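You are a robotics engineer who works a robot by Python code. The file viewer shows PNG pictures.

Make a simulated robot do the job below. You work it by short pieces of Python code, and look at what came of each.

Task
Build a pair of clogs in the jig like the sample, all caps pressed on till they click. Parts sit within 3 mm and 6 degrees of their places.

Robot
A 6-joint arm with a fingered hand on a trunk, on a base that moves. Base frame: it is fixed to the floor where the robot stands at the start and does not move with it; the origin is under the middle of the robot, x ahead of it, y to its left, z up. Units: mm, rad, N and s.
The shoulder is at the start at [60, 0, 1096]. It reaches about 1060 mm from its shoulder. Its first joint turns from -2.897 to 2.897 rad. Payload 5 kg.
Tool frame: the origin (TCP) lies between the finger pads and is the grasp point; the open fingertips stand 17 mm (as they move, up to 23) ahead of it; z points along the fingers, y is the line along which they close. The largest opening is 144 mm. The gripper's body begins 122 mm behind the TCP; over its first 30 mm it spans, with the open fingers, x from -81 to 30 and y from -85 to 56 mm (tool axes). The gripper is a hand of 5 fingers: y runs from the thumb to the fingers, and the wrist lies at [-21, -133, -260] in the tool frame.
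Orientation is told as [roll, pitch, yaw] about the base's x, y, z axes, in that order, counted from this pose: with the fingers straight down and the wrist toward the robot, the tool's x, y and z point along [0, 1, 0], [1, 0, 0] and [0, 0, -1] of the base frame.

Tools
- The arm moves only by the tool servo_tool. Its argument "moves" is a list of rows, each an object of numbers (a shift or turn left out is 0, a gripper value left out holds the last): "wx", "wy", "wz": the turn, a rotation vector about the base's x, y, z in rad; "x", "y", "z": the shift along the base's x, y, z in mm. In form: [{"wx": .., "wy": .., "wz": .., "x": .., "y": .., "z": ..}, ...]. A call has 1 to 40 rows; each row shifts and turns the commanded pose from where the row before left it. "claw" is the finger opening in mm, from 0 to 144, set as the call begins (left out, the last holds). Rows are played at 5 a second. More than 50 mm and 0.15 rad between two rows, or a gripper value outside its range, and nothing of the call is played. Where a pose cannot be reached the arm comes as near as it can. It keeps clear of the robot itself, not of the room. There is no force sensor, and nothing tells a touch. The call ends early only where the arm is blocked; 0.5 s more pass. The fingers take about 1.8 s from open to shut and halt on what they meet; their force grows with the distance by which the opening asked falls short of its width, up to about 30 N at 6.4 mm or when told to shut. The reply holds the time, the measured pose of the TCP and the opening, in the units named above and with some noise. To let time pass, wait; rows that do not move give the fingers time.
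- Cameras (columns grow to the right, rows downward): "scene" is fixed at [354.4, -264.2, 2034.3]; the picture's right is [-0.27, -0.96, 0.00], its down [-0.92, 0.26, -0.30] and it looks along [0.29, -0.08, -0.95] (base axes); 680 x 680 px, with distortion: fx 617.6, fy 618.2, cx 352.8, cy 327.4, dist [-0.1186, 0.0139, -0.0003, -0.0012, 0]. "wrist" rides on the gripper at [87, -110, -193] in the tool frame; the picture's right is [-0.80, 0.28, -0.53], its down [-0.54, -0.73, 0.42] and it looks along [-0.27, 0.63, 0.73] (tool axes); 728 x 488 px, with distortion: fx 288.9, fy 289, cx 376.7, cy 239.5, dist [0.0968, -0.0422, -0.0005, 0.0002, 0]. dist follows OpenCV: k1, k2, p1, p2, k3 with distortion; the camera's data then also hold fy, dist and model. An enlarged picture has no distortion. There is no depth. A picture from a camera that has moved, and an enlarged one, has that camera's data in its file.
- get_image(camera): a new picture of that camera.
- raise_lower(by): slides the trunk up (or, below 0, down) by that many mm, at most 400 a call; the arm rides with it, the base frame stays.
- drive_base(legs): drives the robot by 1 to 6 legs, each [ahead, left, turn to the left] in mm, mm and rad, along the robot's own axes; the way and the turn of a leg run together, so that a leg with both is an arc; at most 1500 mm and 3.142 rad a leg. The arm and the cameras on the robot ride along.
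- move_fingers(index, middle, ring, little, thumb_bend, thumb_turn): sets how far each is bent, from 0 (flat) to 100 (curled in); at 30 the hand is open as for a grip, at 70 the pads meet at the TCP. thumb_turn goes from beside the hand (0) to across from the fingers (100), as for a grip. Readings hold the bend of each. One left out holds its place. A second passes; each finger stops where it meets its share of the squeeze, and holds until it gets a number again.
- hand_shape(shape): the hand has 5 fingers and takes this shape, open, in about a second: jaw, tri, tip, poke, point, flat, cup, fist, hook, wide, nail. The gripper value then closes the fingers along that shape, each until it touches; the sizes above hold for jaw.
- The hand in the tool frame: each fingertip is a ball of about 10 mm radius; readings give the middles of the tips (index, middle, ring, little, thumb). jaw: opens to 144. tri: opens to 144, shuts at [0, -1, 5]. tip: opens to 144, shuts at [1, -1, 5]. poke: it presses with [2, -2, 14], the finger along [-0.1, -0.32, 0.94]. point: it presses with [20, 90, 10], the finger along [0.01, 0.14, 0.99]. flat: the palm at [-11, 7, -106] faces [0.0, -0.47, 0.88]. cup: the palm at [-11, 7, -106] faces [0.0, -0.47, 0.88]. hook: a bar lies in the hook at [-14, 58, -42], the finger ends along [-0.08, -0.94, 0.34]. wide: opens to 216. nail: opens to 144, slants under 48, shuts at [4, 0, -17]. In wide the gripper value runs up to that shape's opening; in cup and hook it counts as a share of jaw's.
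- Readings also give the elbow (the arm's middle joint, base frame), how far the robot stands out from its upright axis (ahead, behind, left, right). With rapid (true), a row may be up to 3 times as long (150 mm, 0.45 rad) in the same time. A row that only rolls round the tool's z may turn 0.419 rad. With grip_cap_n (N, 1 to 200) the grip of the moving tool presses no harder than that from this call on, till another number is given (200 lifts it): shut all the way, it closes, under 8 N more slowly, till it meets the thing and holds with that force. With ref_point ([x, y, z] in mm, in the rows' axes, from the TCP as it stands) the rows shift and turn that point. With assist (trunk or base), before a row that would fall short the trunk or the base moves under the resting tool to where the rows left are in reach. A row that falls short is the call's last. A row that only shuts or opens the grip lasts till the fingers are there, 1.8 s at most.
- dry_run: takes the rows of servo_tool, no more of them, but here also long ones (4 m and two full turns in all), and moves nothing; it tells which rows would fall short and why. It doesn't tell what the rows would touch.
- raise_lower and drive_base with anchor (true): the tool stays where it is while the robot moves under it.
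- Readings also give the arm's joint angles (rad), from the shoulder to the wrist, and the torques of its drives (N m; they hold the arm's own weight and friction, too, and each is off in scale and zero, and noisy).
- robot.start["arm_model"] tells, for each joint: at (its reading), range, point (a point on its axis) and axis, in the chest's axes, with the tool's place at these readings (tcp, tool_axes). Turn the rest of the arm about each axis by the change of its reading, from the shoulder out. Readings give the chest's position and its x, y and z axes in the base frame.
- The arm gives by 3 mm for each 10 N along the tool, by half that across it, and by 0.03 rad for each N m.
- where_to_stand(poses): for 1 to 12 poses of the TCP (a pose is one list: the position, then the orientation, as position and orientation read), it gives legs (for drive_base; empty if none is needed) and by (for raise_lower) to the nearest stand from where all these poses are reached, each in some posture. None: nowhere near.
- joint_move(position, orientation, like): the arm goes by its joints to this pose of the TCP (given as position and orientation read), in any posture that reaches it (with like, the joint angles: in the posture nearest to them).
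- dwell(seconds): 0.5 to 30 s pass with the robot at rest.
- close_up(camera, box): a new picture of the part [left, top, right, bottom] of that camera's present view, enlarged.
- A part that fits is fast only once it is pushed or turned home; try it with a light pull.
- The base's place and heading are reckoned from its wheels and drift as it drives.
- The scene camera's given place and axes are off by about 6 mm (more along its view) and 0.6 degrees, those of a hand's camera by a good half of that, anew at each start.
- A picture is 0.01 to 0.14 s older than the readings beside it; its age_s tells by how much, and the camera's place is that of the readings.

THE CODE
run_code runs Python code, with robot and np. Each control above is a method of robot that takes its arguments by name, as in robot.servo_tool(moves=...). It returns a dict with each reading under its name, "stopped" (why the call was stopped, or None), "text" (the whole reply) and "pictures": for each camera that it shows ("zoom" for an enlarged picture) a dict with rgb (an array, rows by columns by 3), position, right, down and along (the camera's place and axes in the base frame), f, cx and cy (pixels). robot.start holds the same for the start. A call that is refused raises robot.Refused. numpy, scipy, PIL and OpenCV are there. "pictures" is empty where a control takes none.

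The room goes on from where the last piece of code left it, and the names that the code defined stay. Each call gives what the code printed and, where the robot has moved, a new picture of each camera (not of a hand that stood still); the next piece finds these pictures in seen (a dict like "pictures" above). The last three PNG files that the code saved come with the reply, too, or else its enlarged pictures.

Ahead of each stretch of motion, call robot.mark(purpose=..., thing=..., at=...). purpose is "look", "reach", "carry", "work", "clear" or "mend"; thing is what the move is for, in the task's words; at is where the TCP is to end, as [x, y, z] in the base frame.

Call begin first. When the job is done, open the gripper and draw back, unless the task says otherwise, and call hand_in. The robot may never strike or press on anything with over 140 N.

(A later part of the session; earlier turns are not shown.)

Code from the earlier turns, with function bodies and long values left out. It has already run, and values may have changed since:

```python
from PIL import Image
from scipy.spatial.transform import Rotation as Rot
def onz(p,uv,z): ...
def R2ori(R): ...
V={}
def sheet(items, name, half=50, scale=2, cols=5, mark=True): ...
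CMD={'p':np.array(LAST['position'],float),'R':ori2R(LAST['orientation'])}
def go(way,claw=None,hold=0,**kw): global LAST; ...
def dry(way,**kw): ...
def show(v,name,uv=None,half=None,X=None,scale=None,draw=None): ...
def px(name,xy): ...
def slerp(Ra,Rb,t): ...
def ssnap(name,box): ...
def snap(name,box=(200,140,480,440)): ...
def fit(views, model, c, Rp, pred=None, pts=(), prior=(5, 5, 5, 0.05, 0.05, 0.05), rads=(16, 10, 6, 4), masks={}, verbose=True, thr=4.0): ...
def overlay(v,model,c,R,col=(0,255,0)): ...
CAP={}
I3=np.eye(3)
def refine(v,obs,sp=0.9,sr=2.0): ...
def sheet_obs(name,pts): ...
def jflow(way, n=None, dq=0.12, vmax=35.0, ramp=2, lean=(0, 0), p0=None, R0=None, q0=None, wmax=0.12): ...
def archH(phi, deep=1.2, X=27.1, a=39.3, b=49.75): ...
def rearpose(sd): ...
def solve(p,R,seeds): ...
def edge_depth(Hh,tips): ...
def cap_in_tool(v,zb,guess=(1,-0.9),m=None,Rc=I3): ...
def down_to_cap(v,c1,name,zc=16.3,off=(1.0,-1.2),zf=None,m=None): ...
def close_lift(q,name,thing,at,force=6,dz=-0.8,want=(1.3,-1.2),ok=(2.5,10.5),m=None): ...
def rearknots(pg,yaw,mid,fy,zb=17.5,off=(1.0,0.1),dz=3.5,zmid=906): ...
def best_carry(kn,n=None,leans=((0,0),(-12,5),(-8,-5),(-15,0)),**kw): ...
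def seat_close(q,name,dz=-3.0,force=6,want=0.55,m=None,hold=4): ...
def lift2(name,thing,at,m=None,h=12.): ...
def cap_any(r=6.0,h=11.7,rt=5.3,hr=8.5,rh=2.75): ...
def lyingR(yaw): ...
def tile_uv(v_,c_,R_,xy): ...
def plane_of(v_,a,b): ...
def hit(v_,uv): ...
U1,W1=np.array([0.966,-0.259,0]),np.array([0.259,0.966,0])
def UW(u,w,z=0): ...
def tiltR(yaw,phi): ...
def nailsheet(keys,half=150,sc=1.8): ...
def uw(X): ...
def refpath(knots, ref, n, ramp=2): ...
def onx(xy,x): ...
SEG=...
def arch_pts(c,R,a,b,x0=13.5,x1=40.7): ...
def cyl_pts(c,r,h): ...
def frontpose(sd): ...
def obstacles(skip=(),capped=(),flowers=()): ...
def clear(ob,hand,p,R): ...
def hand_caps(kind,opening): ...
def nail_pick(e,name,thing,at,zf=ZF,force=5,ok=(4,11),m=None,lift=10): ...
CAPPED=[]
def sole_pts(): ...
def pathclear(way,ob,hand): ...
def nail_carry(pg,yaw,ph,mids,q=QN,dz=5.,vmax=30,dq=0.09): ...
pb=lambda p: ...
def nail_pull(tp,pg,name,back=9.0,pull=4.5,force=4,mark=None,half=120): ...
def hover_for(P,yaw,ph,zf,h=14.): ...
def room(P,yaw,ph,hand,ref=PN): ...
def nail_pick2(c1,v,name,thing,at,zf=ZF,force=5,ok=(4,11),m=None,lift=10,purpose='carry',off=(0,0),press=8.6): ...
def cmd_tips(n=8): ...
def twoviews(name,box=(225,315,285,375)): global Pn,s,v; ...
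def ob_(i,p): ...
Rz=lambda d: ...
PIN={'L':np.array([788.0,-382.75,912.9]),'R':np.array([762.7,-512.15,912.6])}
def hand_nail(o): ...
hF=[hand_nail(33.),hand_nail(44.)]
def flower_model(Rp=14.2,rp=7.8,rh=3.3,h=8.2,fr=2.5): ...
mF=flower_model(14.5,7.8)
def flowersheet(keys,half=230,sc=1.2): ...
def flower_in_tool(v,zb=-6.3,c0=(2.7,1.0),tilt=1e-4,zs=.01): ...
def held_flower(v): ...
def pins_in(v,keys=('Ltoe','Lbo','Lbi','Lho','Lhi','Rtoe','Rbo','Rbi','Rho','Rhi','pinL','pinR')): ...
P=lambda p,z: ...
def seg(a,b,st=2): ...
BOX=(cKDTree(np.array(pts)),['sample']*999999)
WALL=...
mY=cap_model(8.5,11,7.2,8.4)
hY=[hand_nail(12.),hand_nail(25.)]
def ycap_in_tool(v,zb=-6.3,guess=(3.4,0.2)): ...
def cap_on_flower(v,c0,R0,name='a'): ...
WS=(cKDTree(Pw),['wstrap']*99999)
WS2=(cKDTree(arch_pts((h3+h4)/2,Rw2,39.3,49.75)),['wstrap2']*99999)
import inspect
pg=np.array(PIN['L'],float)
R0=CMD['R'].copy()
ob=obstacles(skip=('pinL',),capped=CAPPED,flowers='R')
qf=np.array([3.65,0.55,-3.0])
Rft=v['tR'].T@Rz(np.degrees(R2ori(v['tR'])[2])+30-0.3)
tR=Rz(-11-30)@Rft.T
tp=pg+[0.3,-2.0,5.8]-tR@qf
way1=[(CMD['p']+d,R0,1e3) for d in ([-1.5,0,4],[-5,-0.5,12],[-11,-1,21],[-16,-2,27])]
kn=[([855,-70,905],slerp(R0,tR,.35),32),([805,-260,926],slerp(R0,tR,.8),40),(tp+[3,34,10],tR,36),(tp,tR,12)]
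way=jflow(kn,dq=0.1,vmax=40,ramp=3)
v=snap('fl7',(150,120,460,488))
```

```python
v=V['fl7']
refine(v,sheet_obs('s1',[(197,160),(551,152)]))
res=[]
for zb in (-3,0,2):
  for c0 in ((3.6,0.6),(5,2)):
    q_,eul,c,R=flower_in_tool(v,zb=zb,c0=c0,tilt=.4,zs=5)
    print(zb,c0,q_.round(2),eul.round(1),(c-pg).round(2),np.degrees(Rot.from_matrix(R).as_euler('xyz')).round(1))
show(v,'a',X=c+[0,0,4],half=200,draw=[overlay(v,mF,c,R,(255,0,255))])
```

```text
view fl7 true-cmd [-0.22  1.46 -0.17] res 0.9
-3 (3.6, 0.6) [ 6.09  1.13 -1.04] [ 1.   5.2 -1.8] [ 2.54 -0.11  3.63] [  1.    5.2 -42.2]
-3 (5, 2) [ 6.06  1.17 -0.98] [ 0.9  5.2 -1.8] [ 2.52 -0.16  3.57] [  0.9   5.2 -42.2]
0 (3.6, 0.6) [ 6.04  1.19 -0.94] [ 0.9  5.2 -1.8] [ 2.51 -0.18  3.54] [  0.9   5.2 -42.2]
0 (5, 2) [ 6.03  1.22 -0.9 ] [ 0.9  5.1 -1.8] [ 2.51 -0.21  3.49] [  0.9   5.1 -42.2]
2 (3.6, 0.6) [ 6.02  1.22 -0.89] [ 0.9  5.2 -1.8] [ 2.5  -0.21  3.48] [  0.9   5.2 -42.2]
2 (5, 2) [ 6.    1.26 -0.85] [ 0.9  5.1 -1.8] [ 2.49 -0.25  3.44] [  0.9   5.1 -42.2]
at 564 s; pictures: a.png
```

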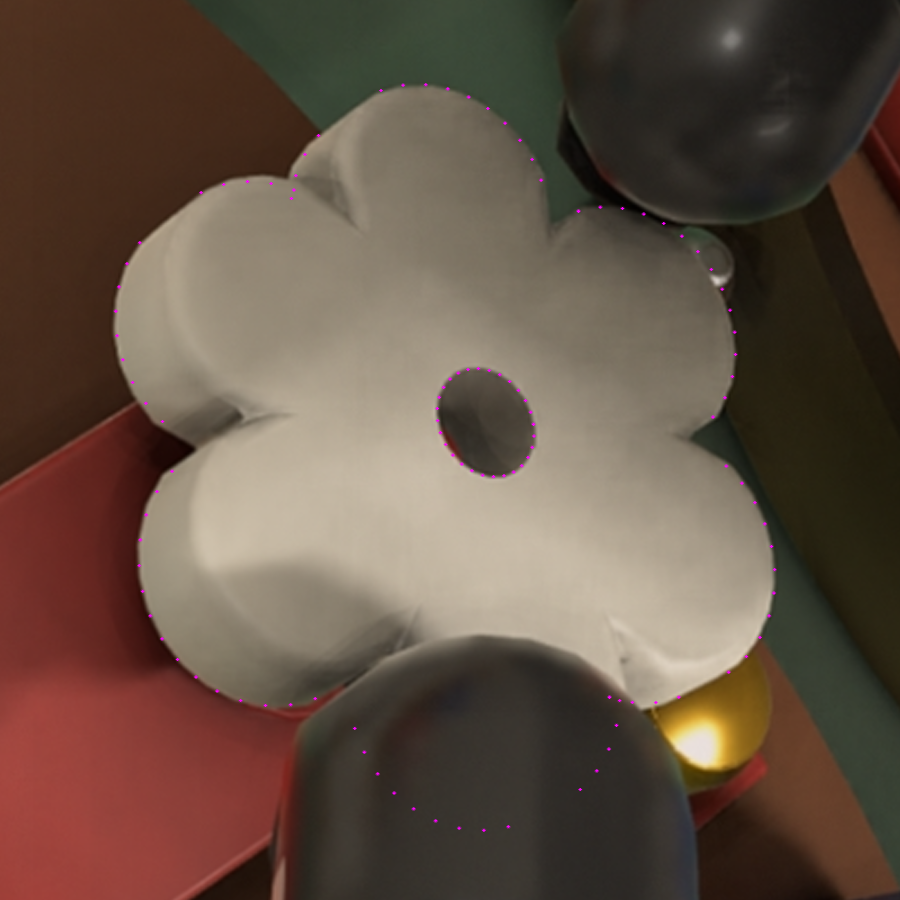

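```python
cc=c.copy()
tp=CMD['p']-(cc-pg); tR=CMD['R'].copy()
print(tp)
way=[(tp+[0.6,0,3.0],tR,1e3),(tp+[0,0,2],tR,1e3),(tp+[0,0,0.5],tR,1e3),(tp+[0,0,-3],tR,1e3),(tp+[0,0,-7.5],tR,1e3)]
assert dry(way).startswith('every')
robot.mark(purpose='carry',thing='white flower onto the pin of the left clog',at=[float(x) for x in tp-[0,0,15]])
go(way)
v=snap('fl8',(150,120,460,488))
sheet([('fl8',n) for n in ('Ltoe','Lbo','Rtoe')],'s1',half=60,scale=3,cols=3)
flowersheet(['fl7','fl8'])
```

```text
[ 782.12 -384.97  912.29]
t 564.9 cmd [ 782.1 -385.   904.8] meas-cmd [-2.   1.5 -1.2] [0. 2. 0.] open 32.7 stop None tq [-1.25, -27.56, -0.36, -10.26, -2.62, -0.39, 0.16]
at 565 s; pictures: scene, wrist, s1.png, cmp.png
```

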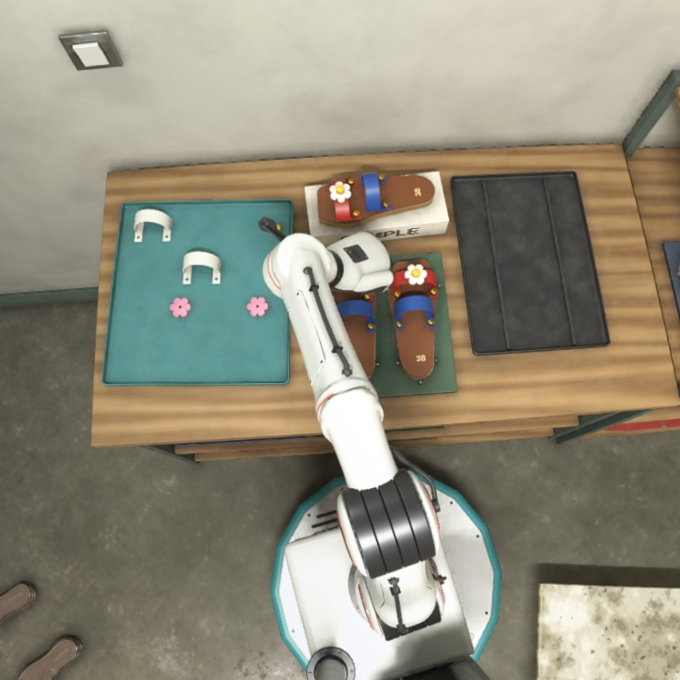

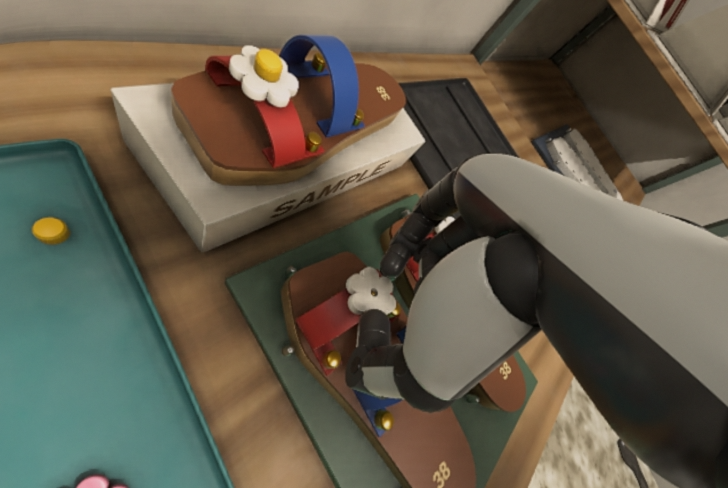

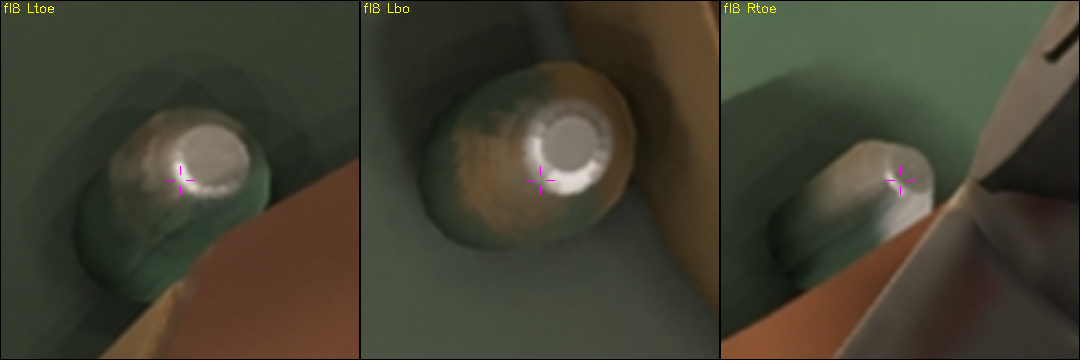

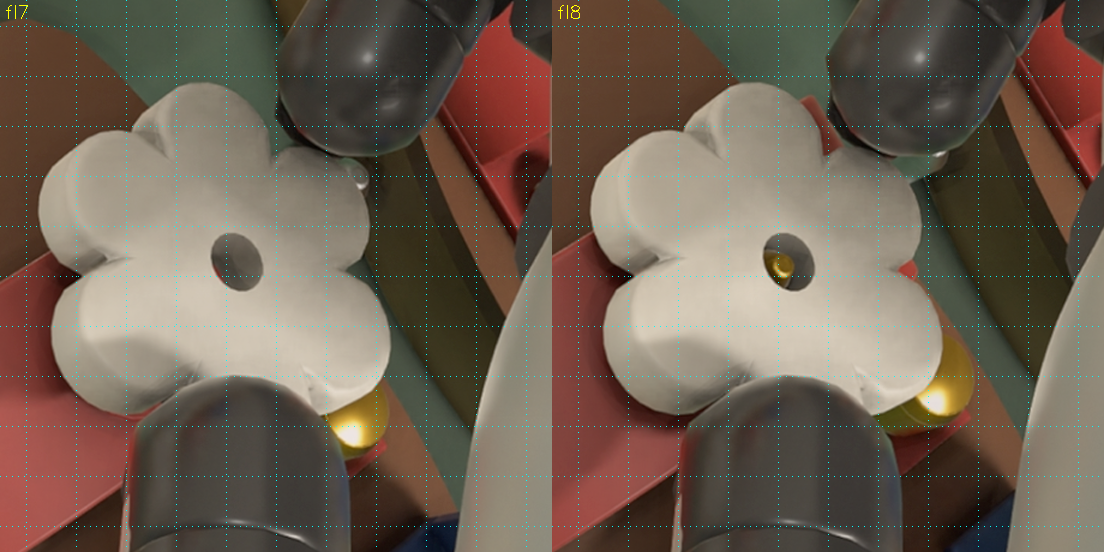

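```python
refine(v,sheet_obs('s1',[(212,154),(570,142)]))
q_,eul,c,R=flower_in_tool(v,zb=-1,c0=(6,1.2),tilt=.4,zs=5);print(q_.round(2),(c-pg).round(2),np.degrees(Rot.from_matrix(R).as_euler('xyz')).round(1))
dz=896.8-c[2]-0.2
dxy=np.clip(-(c-pg)[:2],-0.8,0.8)
print(dz,dxy)
p1=CMD['p']+[dxy[0],dxy[1],dz]
way=[(CMD['p']+[dxy[0]*.7,dxy[1]*.7,dz*.4],tR,1e3),(CMD['p']+[dxy[0],dxy[1],dz*.8],tR,1e3),(p1,tR,1e3)]
print('clear',clear(ob,hF[0],p1,tR),clear(ob,hand_nail(46),p1,tR) if callable(hand_nail) else None)
assert dry(way).startswith('every')
```

```text
view fl8 true-cmd [-0.83  1.43 -1.06] res 0.7
[ 6.24  0.94 -1.31] [-0.48  0.31 -7.9 ] [  1.3   5.3 -42.2]
-8.398987521870662 [ 0.48 -0.31]
clear (11.6, 'idist', 'redL') (14.4, 'idist', 'redL')
at 565 s; pictures: scene, wrist
```

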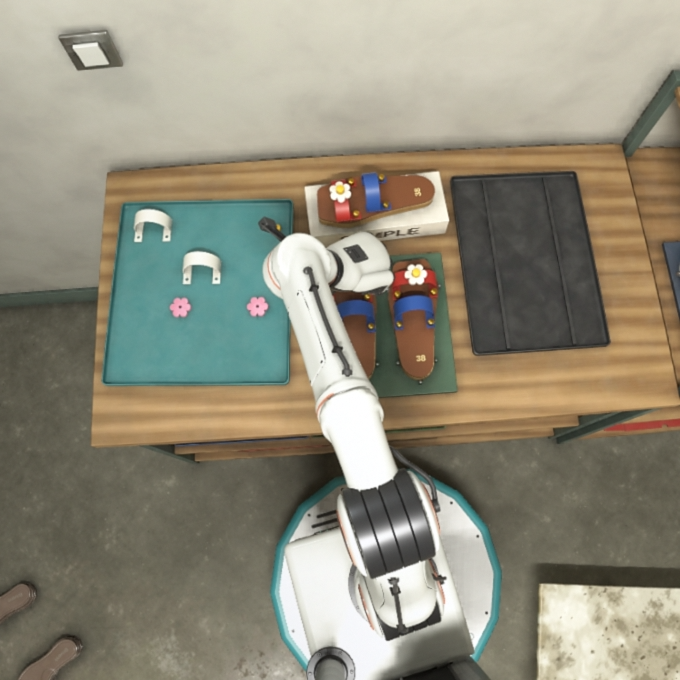

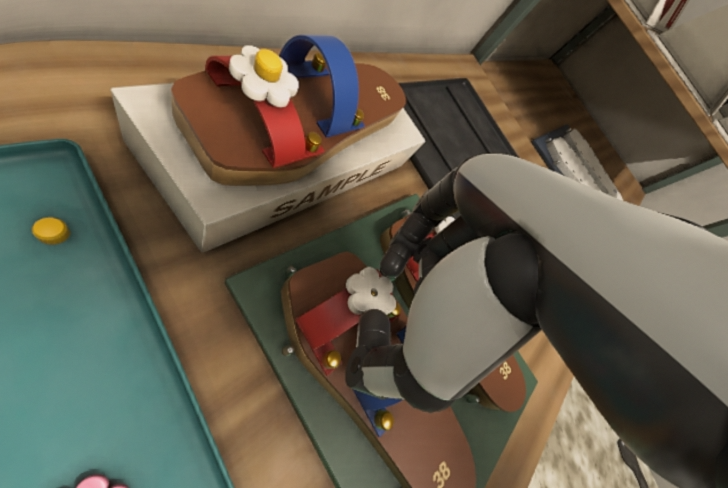

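```python
go(way)
robot.mark(purpose='clear',thing='white flower on the left clog',at=[float(x) for x in p1+[0,0,25]])
go([],claw=46,hold=2)
v=snap('fl9',(150,120,460,488))
sheet([('fl9',n) for n in ('Ltoe','Lbo','Rtoe')],'s1',half=60,scale=3,cols=3)
flowersheet(['fl8','fl9'])
```

```text
t 565.8 cmd [ 782.6 -385.3  896.4] meas-cmd [-1.1  0.6  0.7] [-1. -1. -0.] open 32.9 stop None tq [-2.16, -26.93, -0.65, -9.1, -2.3, -0.32, 0.09]
t 567.5 cmd [ 782.6 -385.3  896.4] meas-cmd [-1.3  0.7  0.3] [-1. -1. -0.] open 45.5 stop None tq [-1.01, -27.51, 0.46, -8.9, -2.47, -0.35, 0.1]
at 568 s; pictures: scene, wrist, s1.png, cmp.png
```

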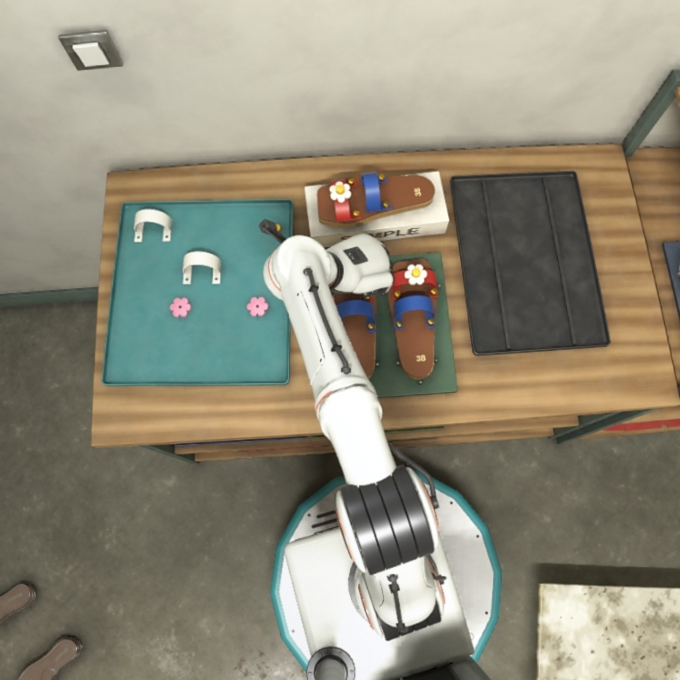

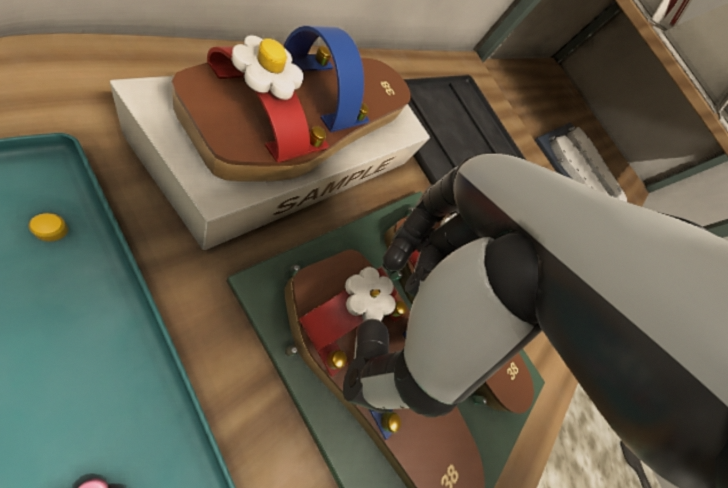

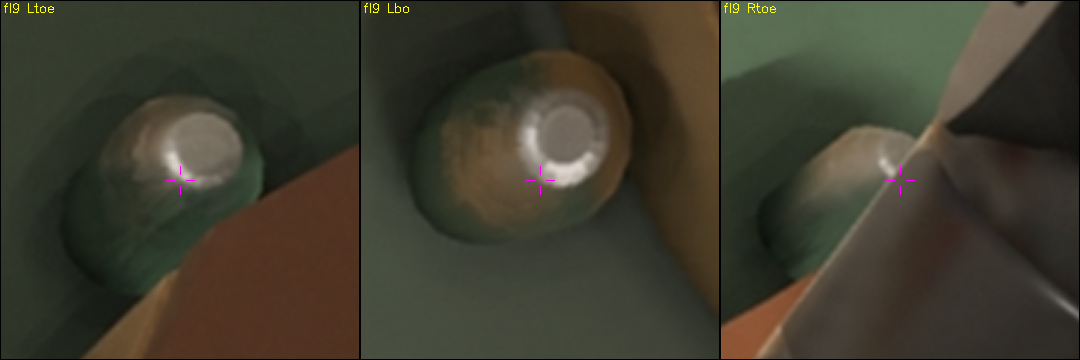

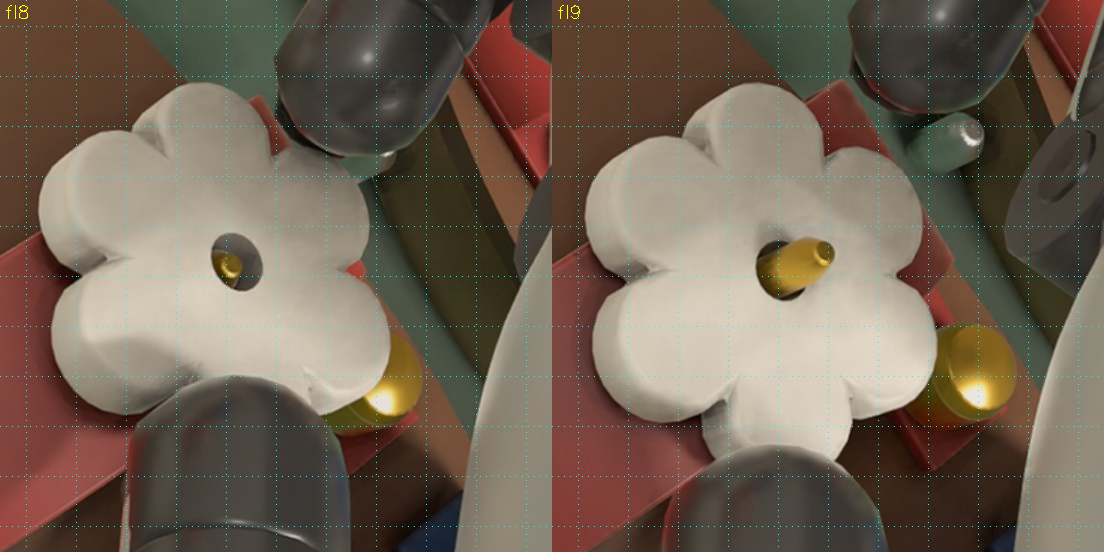

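```python
refine(v,sheet_obs('s1',[(205,144),(565,132)]))
cFL,RFL=fit([v],mF,np.r_[pg[:2],896.8],Rz(-41),None,prior=(2,2,.01,.02,.02,.05),rads=(18,12,8,5,3),thr=4)
show(v,'a',X=cFL+[0,0,8],half=200,draw=[overlay(v,mF,cFL,RFL,(255,0,255)),(np.array([pg]),(0,255,255))])
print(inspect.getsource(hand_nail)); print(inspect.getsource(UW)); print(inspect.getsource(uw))
print(CAP['y2'], uw(CAP['y2']))
print(type(hY),len(hY), type(hF), len(hF))
cy=np.array(CAP['y2'],float)
for yaw in (-12,-8,-4,0,4,8,12):
    for phi in (-2,0,1,2,3):
        R=tiltR(yaw,phi);p=cy-R@[3.4,0.2,-6.3]
        print(yaw,phi,[ (clear(WALL,h,p,R)[:2],clear(BOX,h,p,R)[:2]) for h in (hY if isinstance(hY,list) else [hY])])
```

```text
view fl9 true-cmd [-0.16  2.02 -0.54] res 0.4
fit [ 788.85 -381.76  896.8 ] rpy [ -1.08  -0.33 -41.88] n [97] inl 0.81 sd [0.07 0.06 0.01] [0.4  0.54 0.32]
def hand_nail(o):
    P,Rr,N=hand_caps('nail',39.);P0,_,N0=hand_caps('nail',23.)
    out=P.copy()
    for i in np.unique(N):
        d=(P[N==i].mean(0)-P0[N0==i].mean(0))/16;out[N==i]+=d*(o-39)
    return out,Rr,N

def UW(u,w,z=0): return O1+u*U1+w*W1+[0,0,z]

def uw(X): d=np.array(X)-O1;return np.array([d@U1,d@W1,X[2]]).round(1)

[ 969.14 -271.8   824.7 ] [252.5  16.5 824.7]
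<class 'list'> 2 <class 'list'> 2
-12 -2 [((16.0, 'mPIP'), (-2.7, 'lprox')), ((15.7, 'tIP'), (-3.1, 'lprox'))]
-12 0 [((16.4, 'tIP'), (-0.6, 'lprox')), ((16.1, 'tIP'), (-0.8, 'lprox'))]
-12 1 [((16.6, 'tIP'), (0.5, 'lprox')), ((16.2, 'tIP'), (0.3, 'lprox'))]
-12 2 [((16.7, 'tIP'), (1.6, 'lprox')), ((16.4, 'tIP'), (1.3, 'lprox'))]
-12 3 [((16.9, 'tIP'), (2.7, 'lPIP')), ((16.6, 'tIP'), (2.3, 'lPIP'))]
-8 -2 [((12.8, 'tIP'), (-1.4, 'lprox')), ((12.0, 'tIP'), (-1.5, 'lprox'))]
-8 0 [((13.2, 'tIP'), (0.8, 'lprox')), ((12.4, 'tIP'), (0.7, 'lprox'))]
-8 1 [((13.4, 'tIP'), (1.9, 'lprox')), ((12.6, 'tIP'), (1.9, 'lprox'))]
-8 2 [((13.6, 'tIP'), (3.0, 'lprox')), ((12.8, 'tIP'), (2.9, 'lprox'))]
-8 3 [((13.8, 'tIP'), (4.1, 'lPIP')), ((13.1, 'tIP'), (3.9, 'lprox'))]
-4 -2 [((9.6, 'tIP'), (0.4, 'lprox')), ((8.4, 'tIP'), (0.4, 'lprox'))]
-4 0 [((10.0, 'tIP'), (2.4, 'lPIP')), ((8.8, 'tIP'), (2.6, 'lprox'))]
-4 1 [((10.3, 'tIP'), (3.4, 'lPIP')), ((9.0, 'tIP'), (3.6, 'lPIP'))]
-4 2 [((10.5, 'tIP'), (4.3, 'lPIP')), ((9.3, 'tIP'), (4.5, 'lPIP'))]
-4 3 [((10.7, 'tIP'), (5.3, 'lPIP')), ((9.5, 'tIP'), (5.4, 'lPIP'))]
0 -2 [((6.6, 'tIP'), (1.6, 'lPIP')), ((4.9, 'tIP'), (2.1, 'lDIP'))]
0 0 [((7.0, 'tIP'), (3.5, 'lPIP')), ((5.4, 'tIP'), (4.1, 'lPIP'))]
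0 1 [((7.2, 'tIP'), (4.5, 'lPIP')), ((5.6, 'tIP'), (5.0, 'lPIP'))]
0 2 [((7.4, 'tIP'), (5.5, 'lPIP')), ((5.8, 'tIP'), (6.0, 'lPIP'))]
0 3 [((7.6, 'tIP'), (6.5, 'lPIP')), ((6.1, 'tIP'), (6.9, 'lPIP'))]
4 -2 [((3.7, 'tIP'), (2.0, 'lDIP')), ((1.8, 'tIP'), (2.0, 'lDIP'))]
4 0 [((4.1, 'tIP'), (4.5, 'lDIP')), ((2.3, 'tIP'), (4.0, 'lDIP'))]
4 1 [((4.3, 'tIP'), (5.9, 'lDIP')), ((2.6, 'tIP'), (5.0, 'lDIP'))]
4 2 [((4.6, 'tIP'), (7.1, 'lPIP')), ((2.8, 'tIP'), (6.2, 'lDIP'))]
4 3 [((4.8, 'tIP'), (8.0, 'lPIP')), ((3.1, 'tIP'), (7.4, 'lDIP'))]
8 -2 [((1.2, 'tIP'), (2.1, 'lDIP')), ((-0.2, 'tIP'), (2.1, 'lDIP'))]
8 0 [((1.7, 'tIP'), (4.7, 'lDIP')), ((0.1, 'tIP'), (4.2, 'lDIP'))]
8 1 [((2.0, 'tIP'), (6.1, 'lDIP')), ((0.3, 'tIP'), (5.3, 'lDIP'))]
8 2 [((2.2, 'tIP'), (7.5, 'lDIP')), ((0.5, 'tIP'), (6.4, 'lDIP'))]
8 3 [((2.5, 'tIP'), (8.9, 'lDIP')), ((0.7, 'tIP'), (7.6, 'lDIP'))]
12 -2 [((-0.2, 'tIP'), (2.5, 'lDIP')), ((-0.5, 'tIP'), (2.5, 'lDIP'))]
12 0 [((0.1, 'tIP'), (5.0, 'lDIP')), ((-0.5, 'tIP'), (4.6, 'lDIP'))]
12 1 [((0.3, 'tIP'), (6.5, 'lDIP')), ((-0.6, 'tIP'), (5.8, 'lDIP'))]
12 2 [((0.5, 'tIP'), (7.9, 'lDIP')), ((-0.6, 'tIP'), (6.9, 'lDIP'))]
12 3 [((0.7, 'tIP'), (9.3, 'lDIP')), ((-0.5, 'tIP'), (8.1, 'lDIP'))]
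at 568 s; pictures: a.png
```

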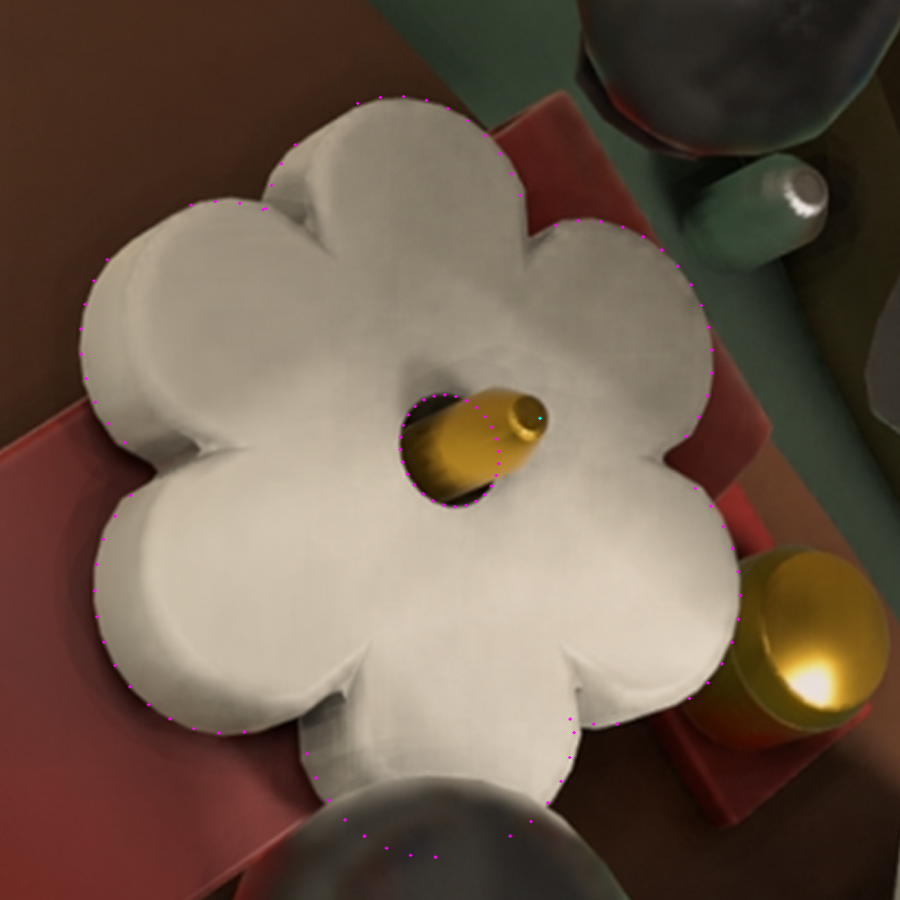

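```python
print('pin from wrist',onz(v,px('a',(528,413)),912.9))
cyw,_=fit([V['fl9']],mY,cy,I3,None,prior=(3,3,.01,1e-4,1e-4,1e-4),rads=(14,8,5,3),thr=2.5) if False else (None,None)
print(uw(CMD['p']), uw(cy))
R0=CMD['R'].copy(); RY=tiltR(-1,1.3)
pY=cy-RY@[3.4,0.2,-6.3]
print('pY',pY)
hov=pY+[0,0,14]+2.0*W1
kn=[(CMD['p']+[0,1,24],R0,14),(UW(85,-20,940),slerp(R0,RY,.35),40),(UW(165,45,905),slerp(R0,RY,.85),42),(hov+22*W1-22*U1+[0,0,22],RY,32),(hov,RY,14)]
way=jflow(kn,dq=0.11,vmax=42,ramp=2)
print(len(way),[uw(w[0]).round(0).tolist() for w in way])
ob2=obstacles(capped=CAPPED,flowers='RL')
h46=hand_nail(46)
for nm,o in (('jig',ob2),('WS',WS),('WS2',WS2),('BOX',BOX),('WALL',WALL)):
    print(nm,[min(clear(o,h,w[0],w[1])[0] for h in (h46,hY[0],hY[1])) for w in way])
print(dry(way))
print(SEG, [ (len(h[0])) for h in hY])
show(V['fl9'],'a',X=cFL+[0,0,8],half=200)
```

```text
pin from wrist [ 788.69 -382.36  912.9 ]
[ 101.7 -141.5  896.4] [252.5  16.5 824.7]
pY [ 968.88 -275.34  818.48]
21 [[102.0, -141.0, 903.0], [102.0, -141.0, 918.0], [98.0, -124.0, 928.0], [92.0, -90.0, 933.0], [88.0, -59.0, 937.0], [85.0, -31.0, 940.0], [86.0, -15.0, 940.0], [93.0, -2.0, 938.0], [104.0, 10.0, 934.0], [117.0, 21.0, 928.0], [131.0, 30.0, 922.0], [145.0, 38.0, 915.0], [160.0, 43.0, 908.0], [174.0, 46.0, 900.0], [190.0, 46.0, 888.0], [207.0, 44.0, 875.0], [224.0, 40.0, 861.0], [235.0, 35.0, 851.0], [243.0, 28.0, 842.0], [251.0, 20.0, 835.0], [253.0, 15.0, 832.0]]
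jig [-1.3, 8.5, 16.3, 28.1, 49.6, 65.5, 75.7, 85.6, 94.1, 100.9, 109.3, 115.0, 120.3, 124.3, 126.6, 120.5, 116.5, 114.3, 112.6, 108.7, 105.2]
WS [374.3, 377.8, 370.0, 352.4, 337.2, 324.3, 313.4, 295.5, 276.5, 257.8, 239.1, 222.1, 208.1, 197.8, 190.4, 185.9, 184.3, 187.5, 192.5, 200.0, 205.2]
WS2 [241.5, 245.9, 238.1, 220.1, 205.2, 192.9, 182.9, 170.7, 155.0, 139.8, 126.2, 113.7, 104.2, 98.1, 94.6, 92.6, 94.8, 99.5, 105.6, 114.2, 119.7]
BOX [81.6, 89.0, 82.5, 77.1, 84.2, 93.0, 97.9, 97.7, 95.7, 95.4, 89.0, 84.9, 79.9, 74.0, 68.1, 61.9, 49.0, 37.6, 26.7, 15.3, 9.2]
WALL [110.3, 121.9, 123.3, 118.3, 114.3, 113.0, 111.5, 109.8, 107.9, 106.1, 104.3, 102.4, 100.0, 94.4, 82.8, 68.8, 54.0, 42.2, 31.5, 20.6, 15.6]
every row is in reach
fingertips at the last pose, as now bent (base frame): [[1002.0, -271.0, 848.0], [963.0, -283.0, 899.0], [957.0, -307.0, 912.0], [956.0, -323.0, 922.0], [933.0, -270.0, 850.0]]
['idist', 'iDIP', 'imid', 'iPIP', 'iprox', 'tdist', 'tIP', 'tprox', 'tMCP', 'tmeta', 'mPIP', 'mmid', 'mDIP', 'mdist', 'mprox', 'rPIP', 'rmid', 'rDIP', 'rprox', 'lPIP', 'lmid', 'lDIP', 'lprox', 'palm-', 'palm+', 'cam'] [1302, 1302]
at 568 s; pictures: scene, wrist, a.png
```

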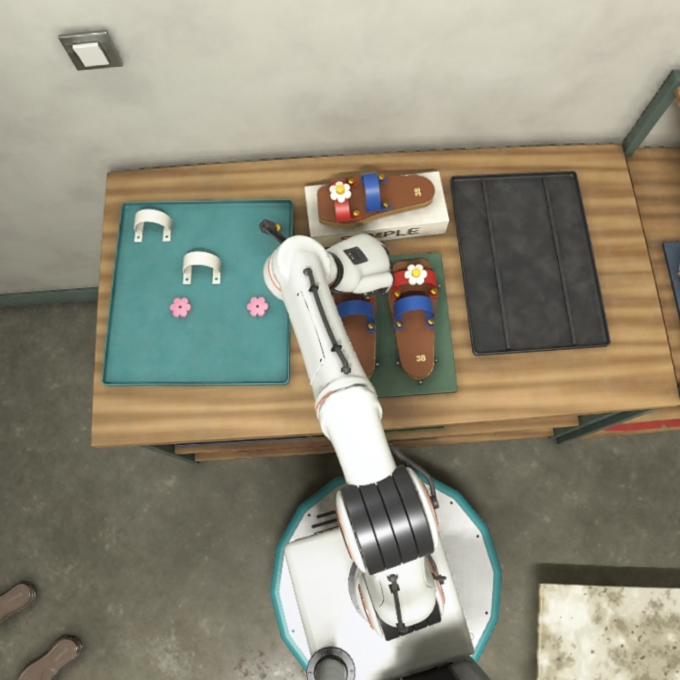

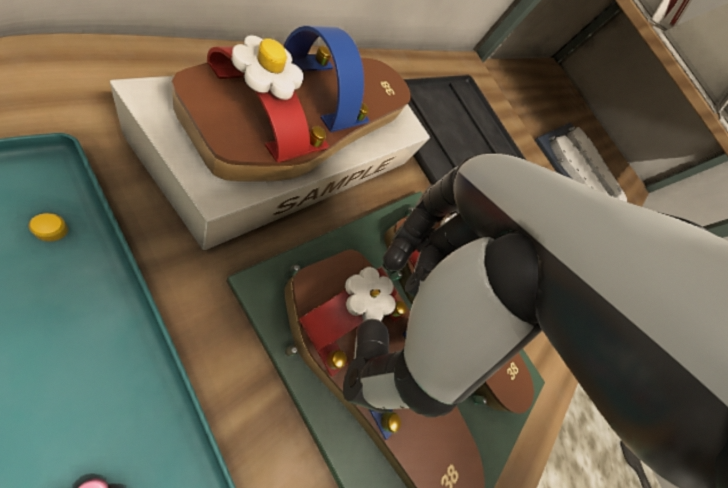

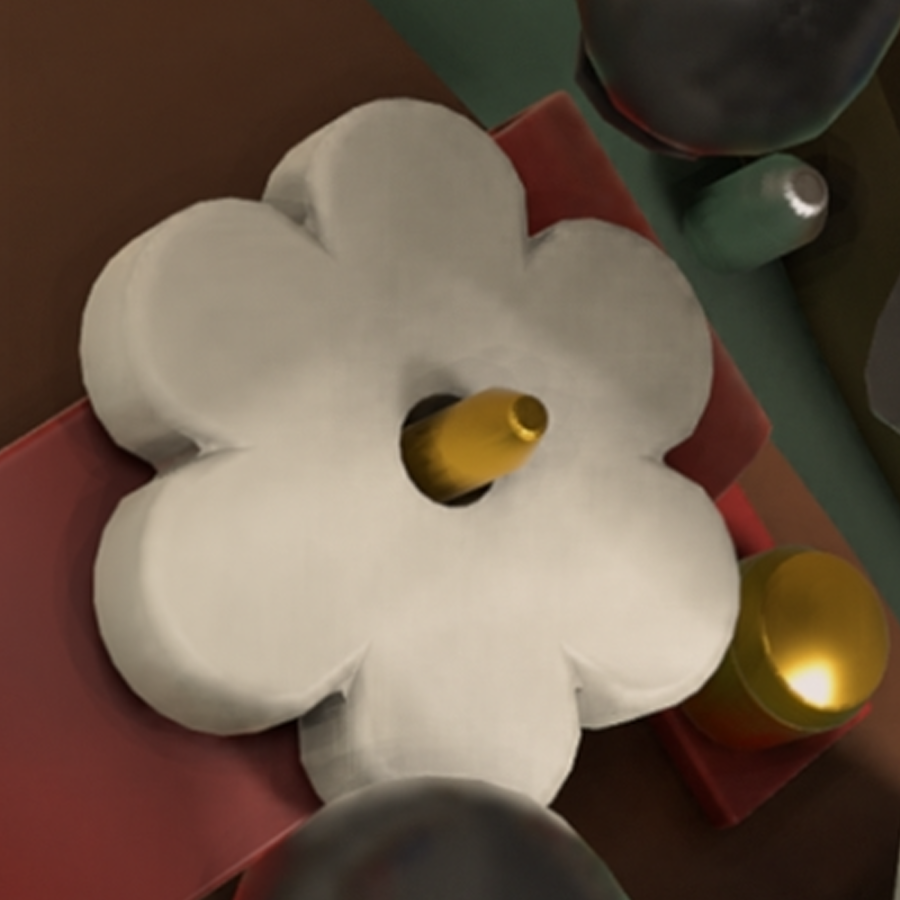

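```python
p_up=CMD['p']+[0,1,26]
w0=[(CMD['p']+[0,0,8],R0,1e3),(CMD['p']+[0,0.5,19],R0,1e3),(p_up,R0,1e3)]
assert dry(w0).startswith('every')
go(w0)
kn=[(UW(92,-25,938),slerp(R0,RY,.38),40),(UW(168,42,902),slerp(R0,RY,.87),42),(hov+20*W1-22*U1+[0,0,22],RY,32),(hov,RY,14)]
way=jflow(kn,dq=0.11,vmax=42,ramp=2)
cl={nm:min(clear(o,h,w[0],w[1])[0] for h in (h46,hY[0],hY[1]) for w in way) for nm,o in (('jig',ob2),('WS2',WS2),('BOX',BOX),('WALL',WALL))}
print(len(way),cl)
assert min(cl.values())>8 and dry(way).startswith('every')
robot.mark(purpose='reach',thing='yellow cap for the left clog',at=[float(x) for x in pY])
go(way,claw=26)
v=snap('y2a',(200,140,520,440))
qy=ycap_in_tool(v,zb=-6.3+14,guess=(1.4,0.2));print(qy)
c2,_=fit([v],mY,cy,I3,None,prior=(3,3,.01,1e-4,1e-4,1e-4),rads=(20,14,8,5,3),thr=2.5)
show(v,'a',X=c2+[0,0,12],half=300,draw=[overlay(v,mY,c2,I3)])
```

```text
t 568.6 cmd [ 782.6 -384.3  922.4] meas-cmd [-1.3  0.8  0.4] [-1. -1. -0.] open 45.5 stop None tq [-1.78, -27.06, 0.22, -9.31, -2.33, -0.36, 0.04]
19 {'jig': 14.4, 'WS2': 95.2, 'BOX': 9.2, 'WALL': 15.6}
t 572.9 cmd [ 969.4 -273.4  832.5] meas-cmd [-1.   0.3  0.3] [ 4. -2.  3.] open 27.5 stop None tq [-2.37, -37.9, 0.24, -10.36, -0.11, -1.42, 0.06]
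[0.13 1.12 7.73]
fit [ 968.95 -271.58  824.7 ] rpy [-0.  0. -0.] n [63] inl 0.71 sd [0.08 0.07 0.01] [0.01 0.01 0.01]
at 573 s; pictures: scene, wrist, a.png
```

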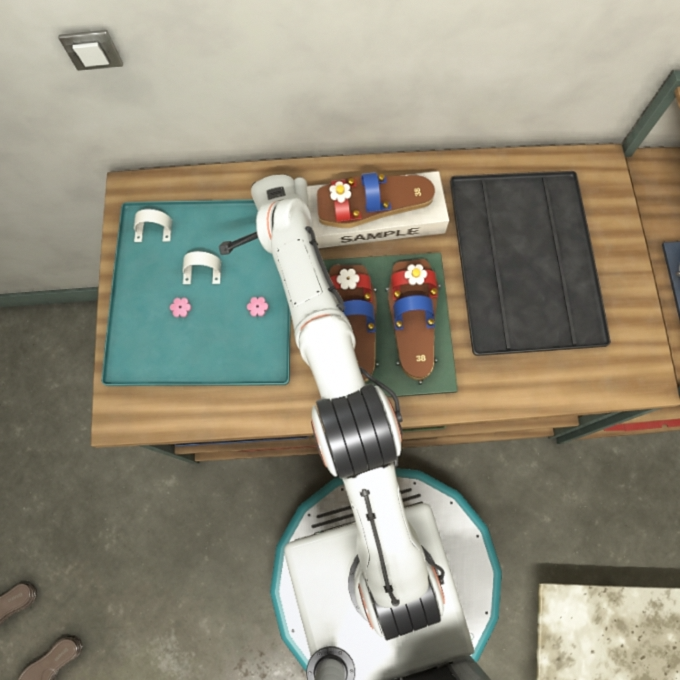

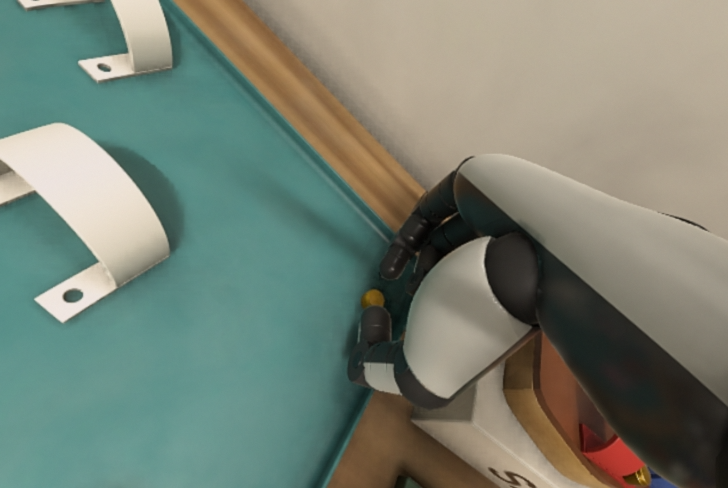

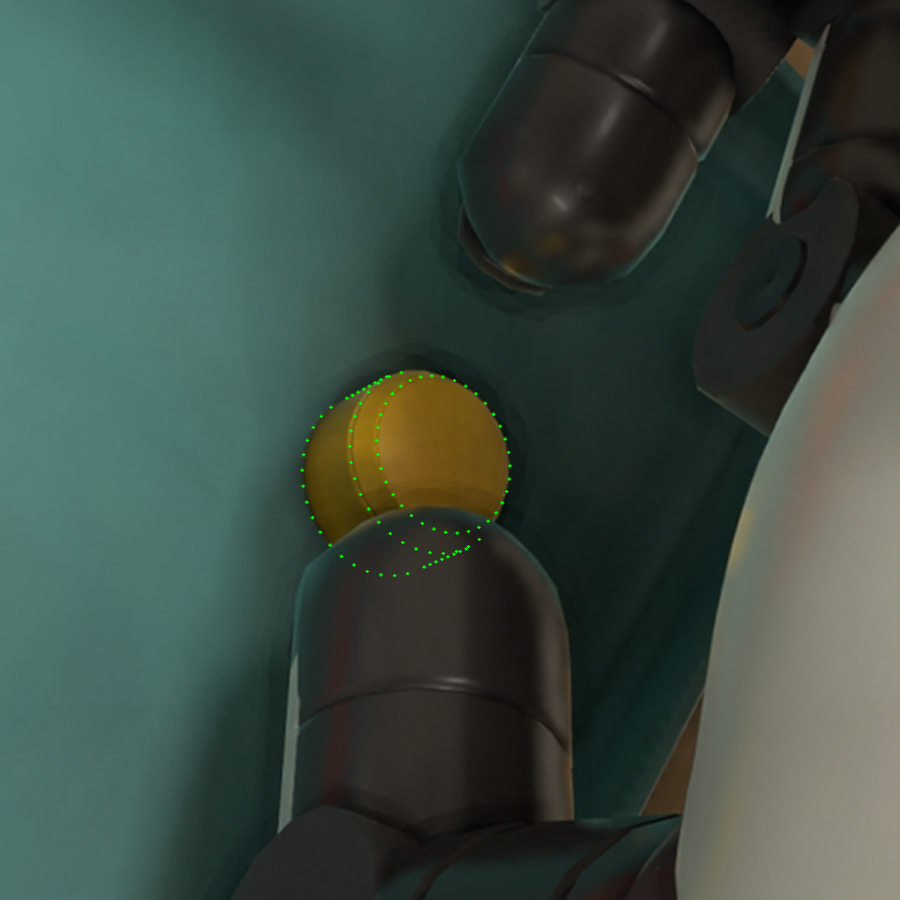

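```python
print('cap in tool',(v['tR'].T@(c2-v['tp'])).round(2),'true-cmd',(v['tp']-v['cp']).round(2))
pn=CMD['p']+(c2-v['tR']@[3.4,0.2,-6.3]-v['tp'])
print(pn)
pn[2]=818.0
way=[(np.r_[CMD['p'][:2]*.3+pn[:2]*.7,828.5],RY,1e3),(np.r_[pn[:2],823],RY,1e3),(np.r_[pn[:2],819.5],RY,1e3),(pn,RY,1e3)]
print([clear(o,hY[1],pn,RY) for o in (BOX,WALL)])
assert dry(way).startswith('every')
go(way)
v=snap('y2b',(200,140,520,440))
print(ycap_in_tool(v))
print([k for k in V if k.startswith('y')])
s=ssnap('sL') if 'name' in inspect.signature(ssnap).parameters else None
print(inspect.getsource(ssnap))
nailsheet(['y2a','y2b'])
```

```text
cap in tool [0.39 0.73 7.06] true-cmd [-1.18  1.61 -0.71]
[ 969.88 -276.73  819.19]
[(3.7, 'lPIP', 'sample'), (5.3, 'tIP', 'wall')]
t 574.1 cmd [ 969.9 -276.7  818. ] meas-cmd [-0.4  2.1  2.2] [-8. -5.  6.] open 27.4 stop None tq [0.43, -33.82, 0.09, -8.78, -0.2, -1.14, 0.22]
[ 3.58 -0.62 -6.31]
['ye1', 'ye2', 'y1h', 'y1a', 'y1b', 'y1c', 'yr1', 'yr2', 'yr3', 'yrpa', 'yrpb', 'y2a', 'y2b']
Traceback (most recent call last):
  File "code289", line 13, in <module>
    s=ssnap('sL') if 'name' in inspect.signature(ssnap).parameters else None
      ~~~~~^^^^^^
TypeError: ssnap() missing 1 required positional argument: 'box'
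at 574 s; pictures: scene, wrist, 2300_zoom.png, 2301_zoom.png, 2302_zoom.png
```

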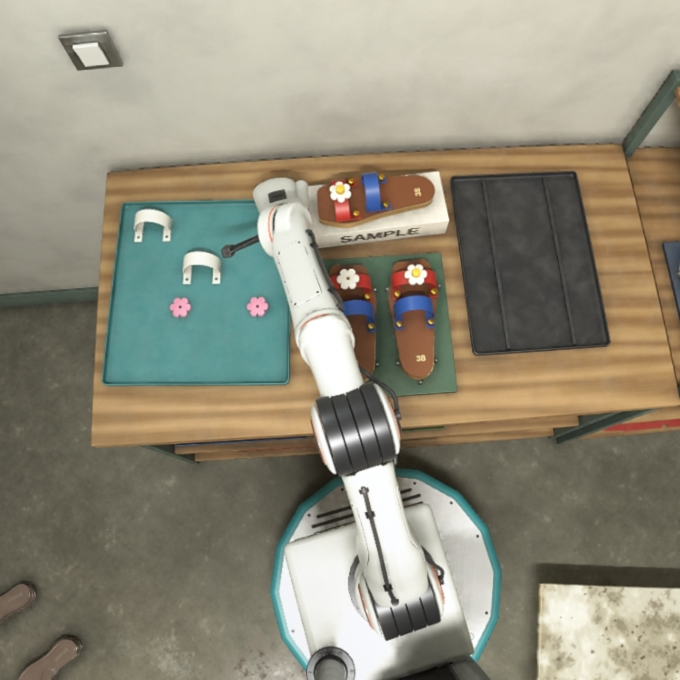

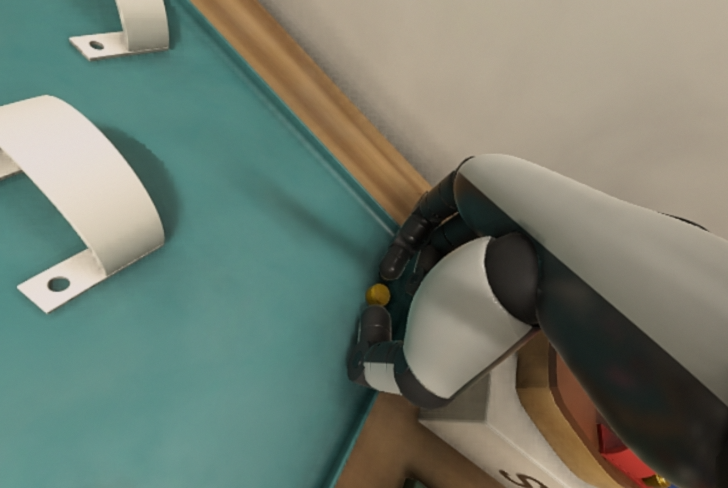

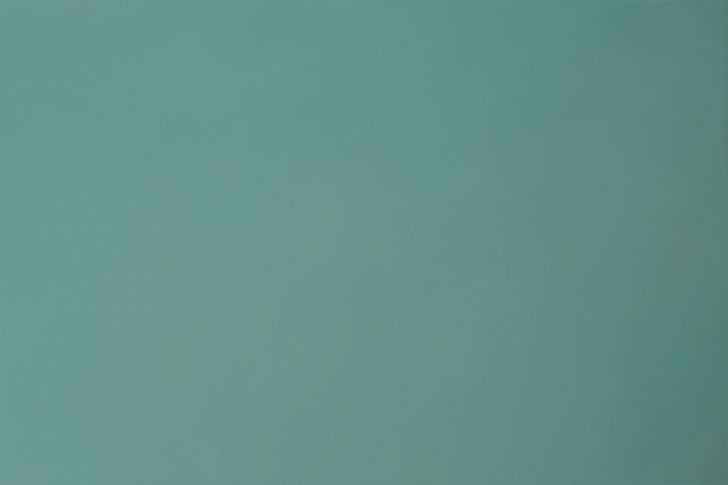

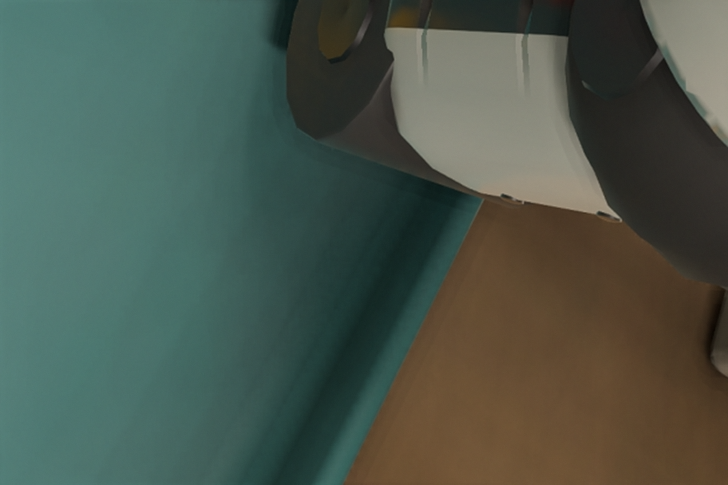

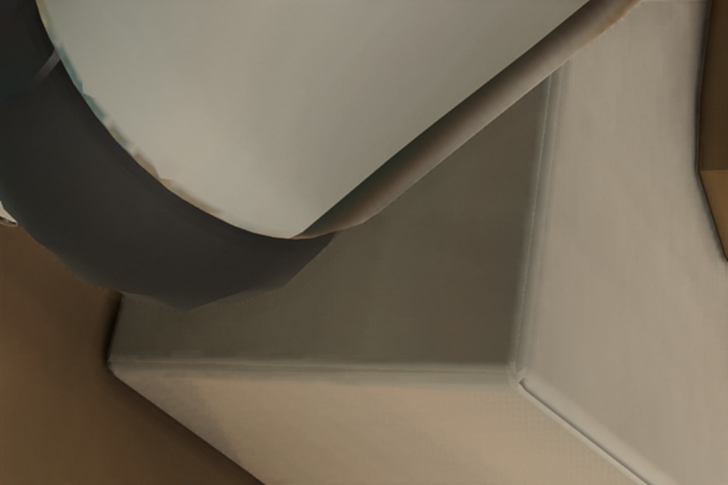

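```python
for k in ['y1h','y1a','y1b','y1c','y2a','y2b']:
    v_=V[k];print(k,'cmd',v_['cp'].round(1),'meas-cmd',(v_['p']-v_['cp']).round(1),(Rot.from_matrix(v_['R']@v_['cR'].T).as_rotvec()*1e3).round(0),v_['tips'][[0,4]].tolist())
for k,zb in [('y1a',-6.3),('y1b',-6.3),('y2a',7),('y2b',-6.3)]:
    v_=V[k]
    c,_=fit([v_],mY,v_['tp']+v_['tR']@[3.4 if zb<0 else .4,0.2,zb],I3,None,prior=(3,3,4,1e-4,1e-4,1e-4),rads=(14,8,5,3),thr=2.5,verbose=False)
    print(k,(v_['tR'].T@(c-v_['tp'])).round(2))
s=ssnap('sL',(240,160,380,300))
s2=robot.close_up(camera='scene',box=[255,165,345,255])
Image.fromarray(s2['pictures']['zoom']['rgb']).save('b.png')
nailsheet(['y1a','y1b','y2a','y2b'])
```

```text
y1h cmd [ 903.8 -256.2  832.7] meas-cmd [-1.1  2.   0.5] [ 4.  0. -3.] [[4.0, 22.8, -16.2], [3.4, -24.9, -17.9]]
y1a cmd [ 904.7 -257.4  817.6] meas-cmd [0.3 2.1 0.8] [ 3. -2.  4.] [[4.0, 22.6, -16.6], [3.4, -24.9, -17.9]]
y1b cmd [ 904.1 -256.3  817.6] meas-cmd [-1.7  1.   0.4] [ 4. -0.  4.] [[4.8, 16.1, -15.6], [3.1, -18.5, -17.7]]
y1c cmd [ 904.1 -256.3  827.6] meas-cmd [-1.5  0.6  0.2] [ 4. -0.  4.] [[4.3, 15.9, -16.0], [3.1, -18.5, -17.7]]
y2a cmd [ 969.4 -273.4  832.5] meas-cmd [-1.   0.3  0.3] [ 4. -2.  3.] [[3.6, 24.1, -16.1], [3.2, -25.4, -17.8]]
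y2b cmd [ 969.9 -276.7  818. ] meas-cmd [-0.4  2.1  2.2] [-8. -5.  6.] [[3.6, 24.1, -16.1], [3.5, -23.7, -19.0]]
y1a [ 3.54 -0.97 -5.59]
y1b [ 3.29  0.86 -5.47]
y2a [0.05 1.23 7.92]
y2b [ 2.84  0.38 -4.59]
at 574 s; pictures: b.png, cmp.png
```

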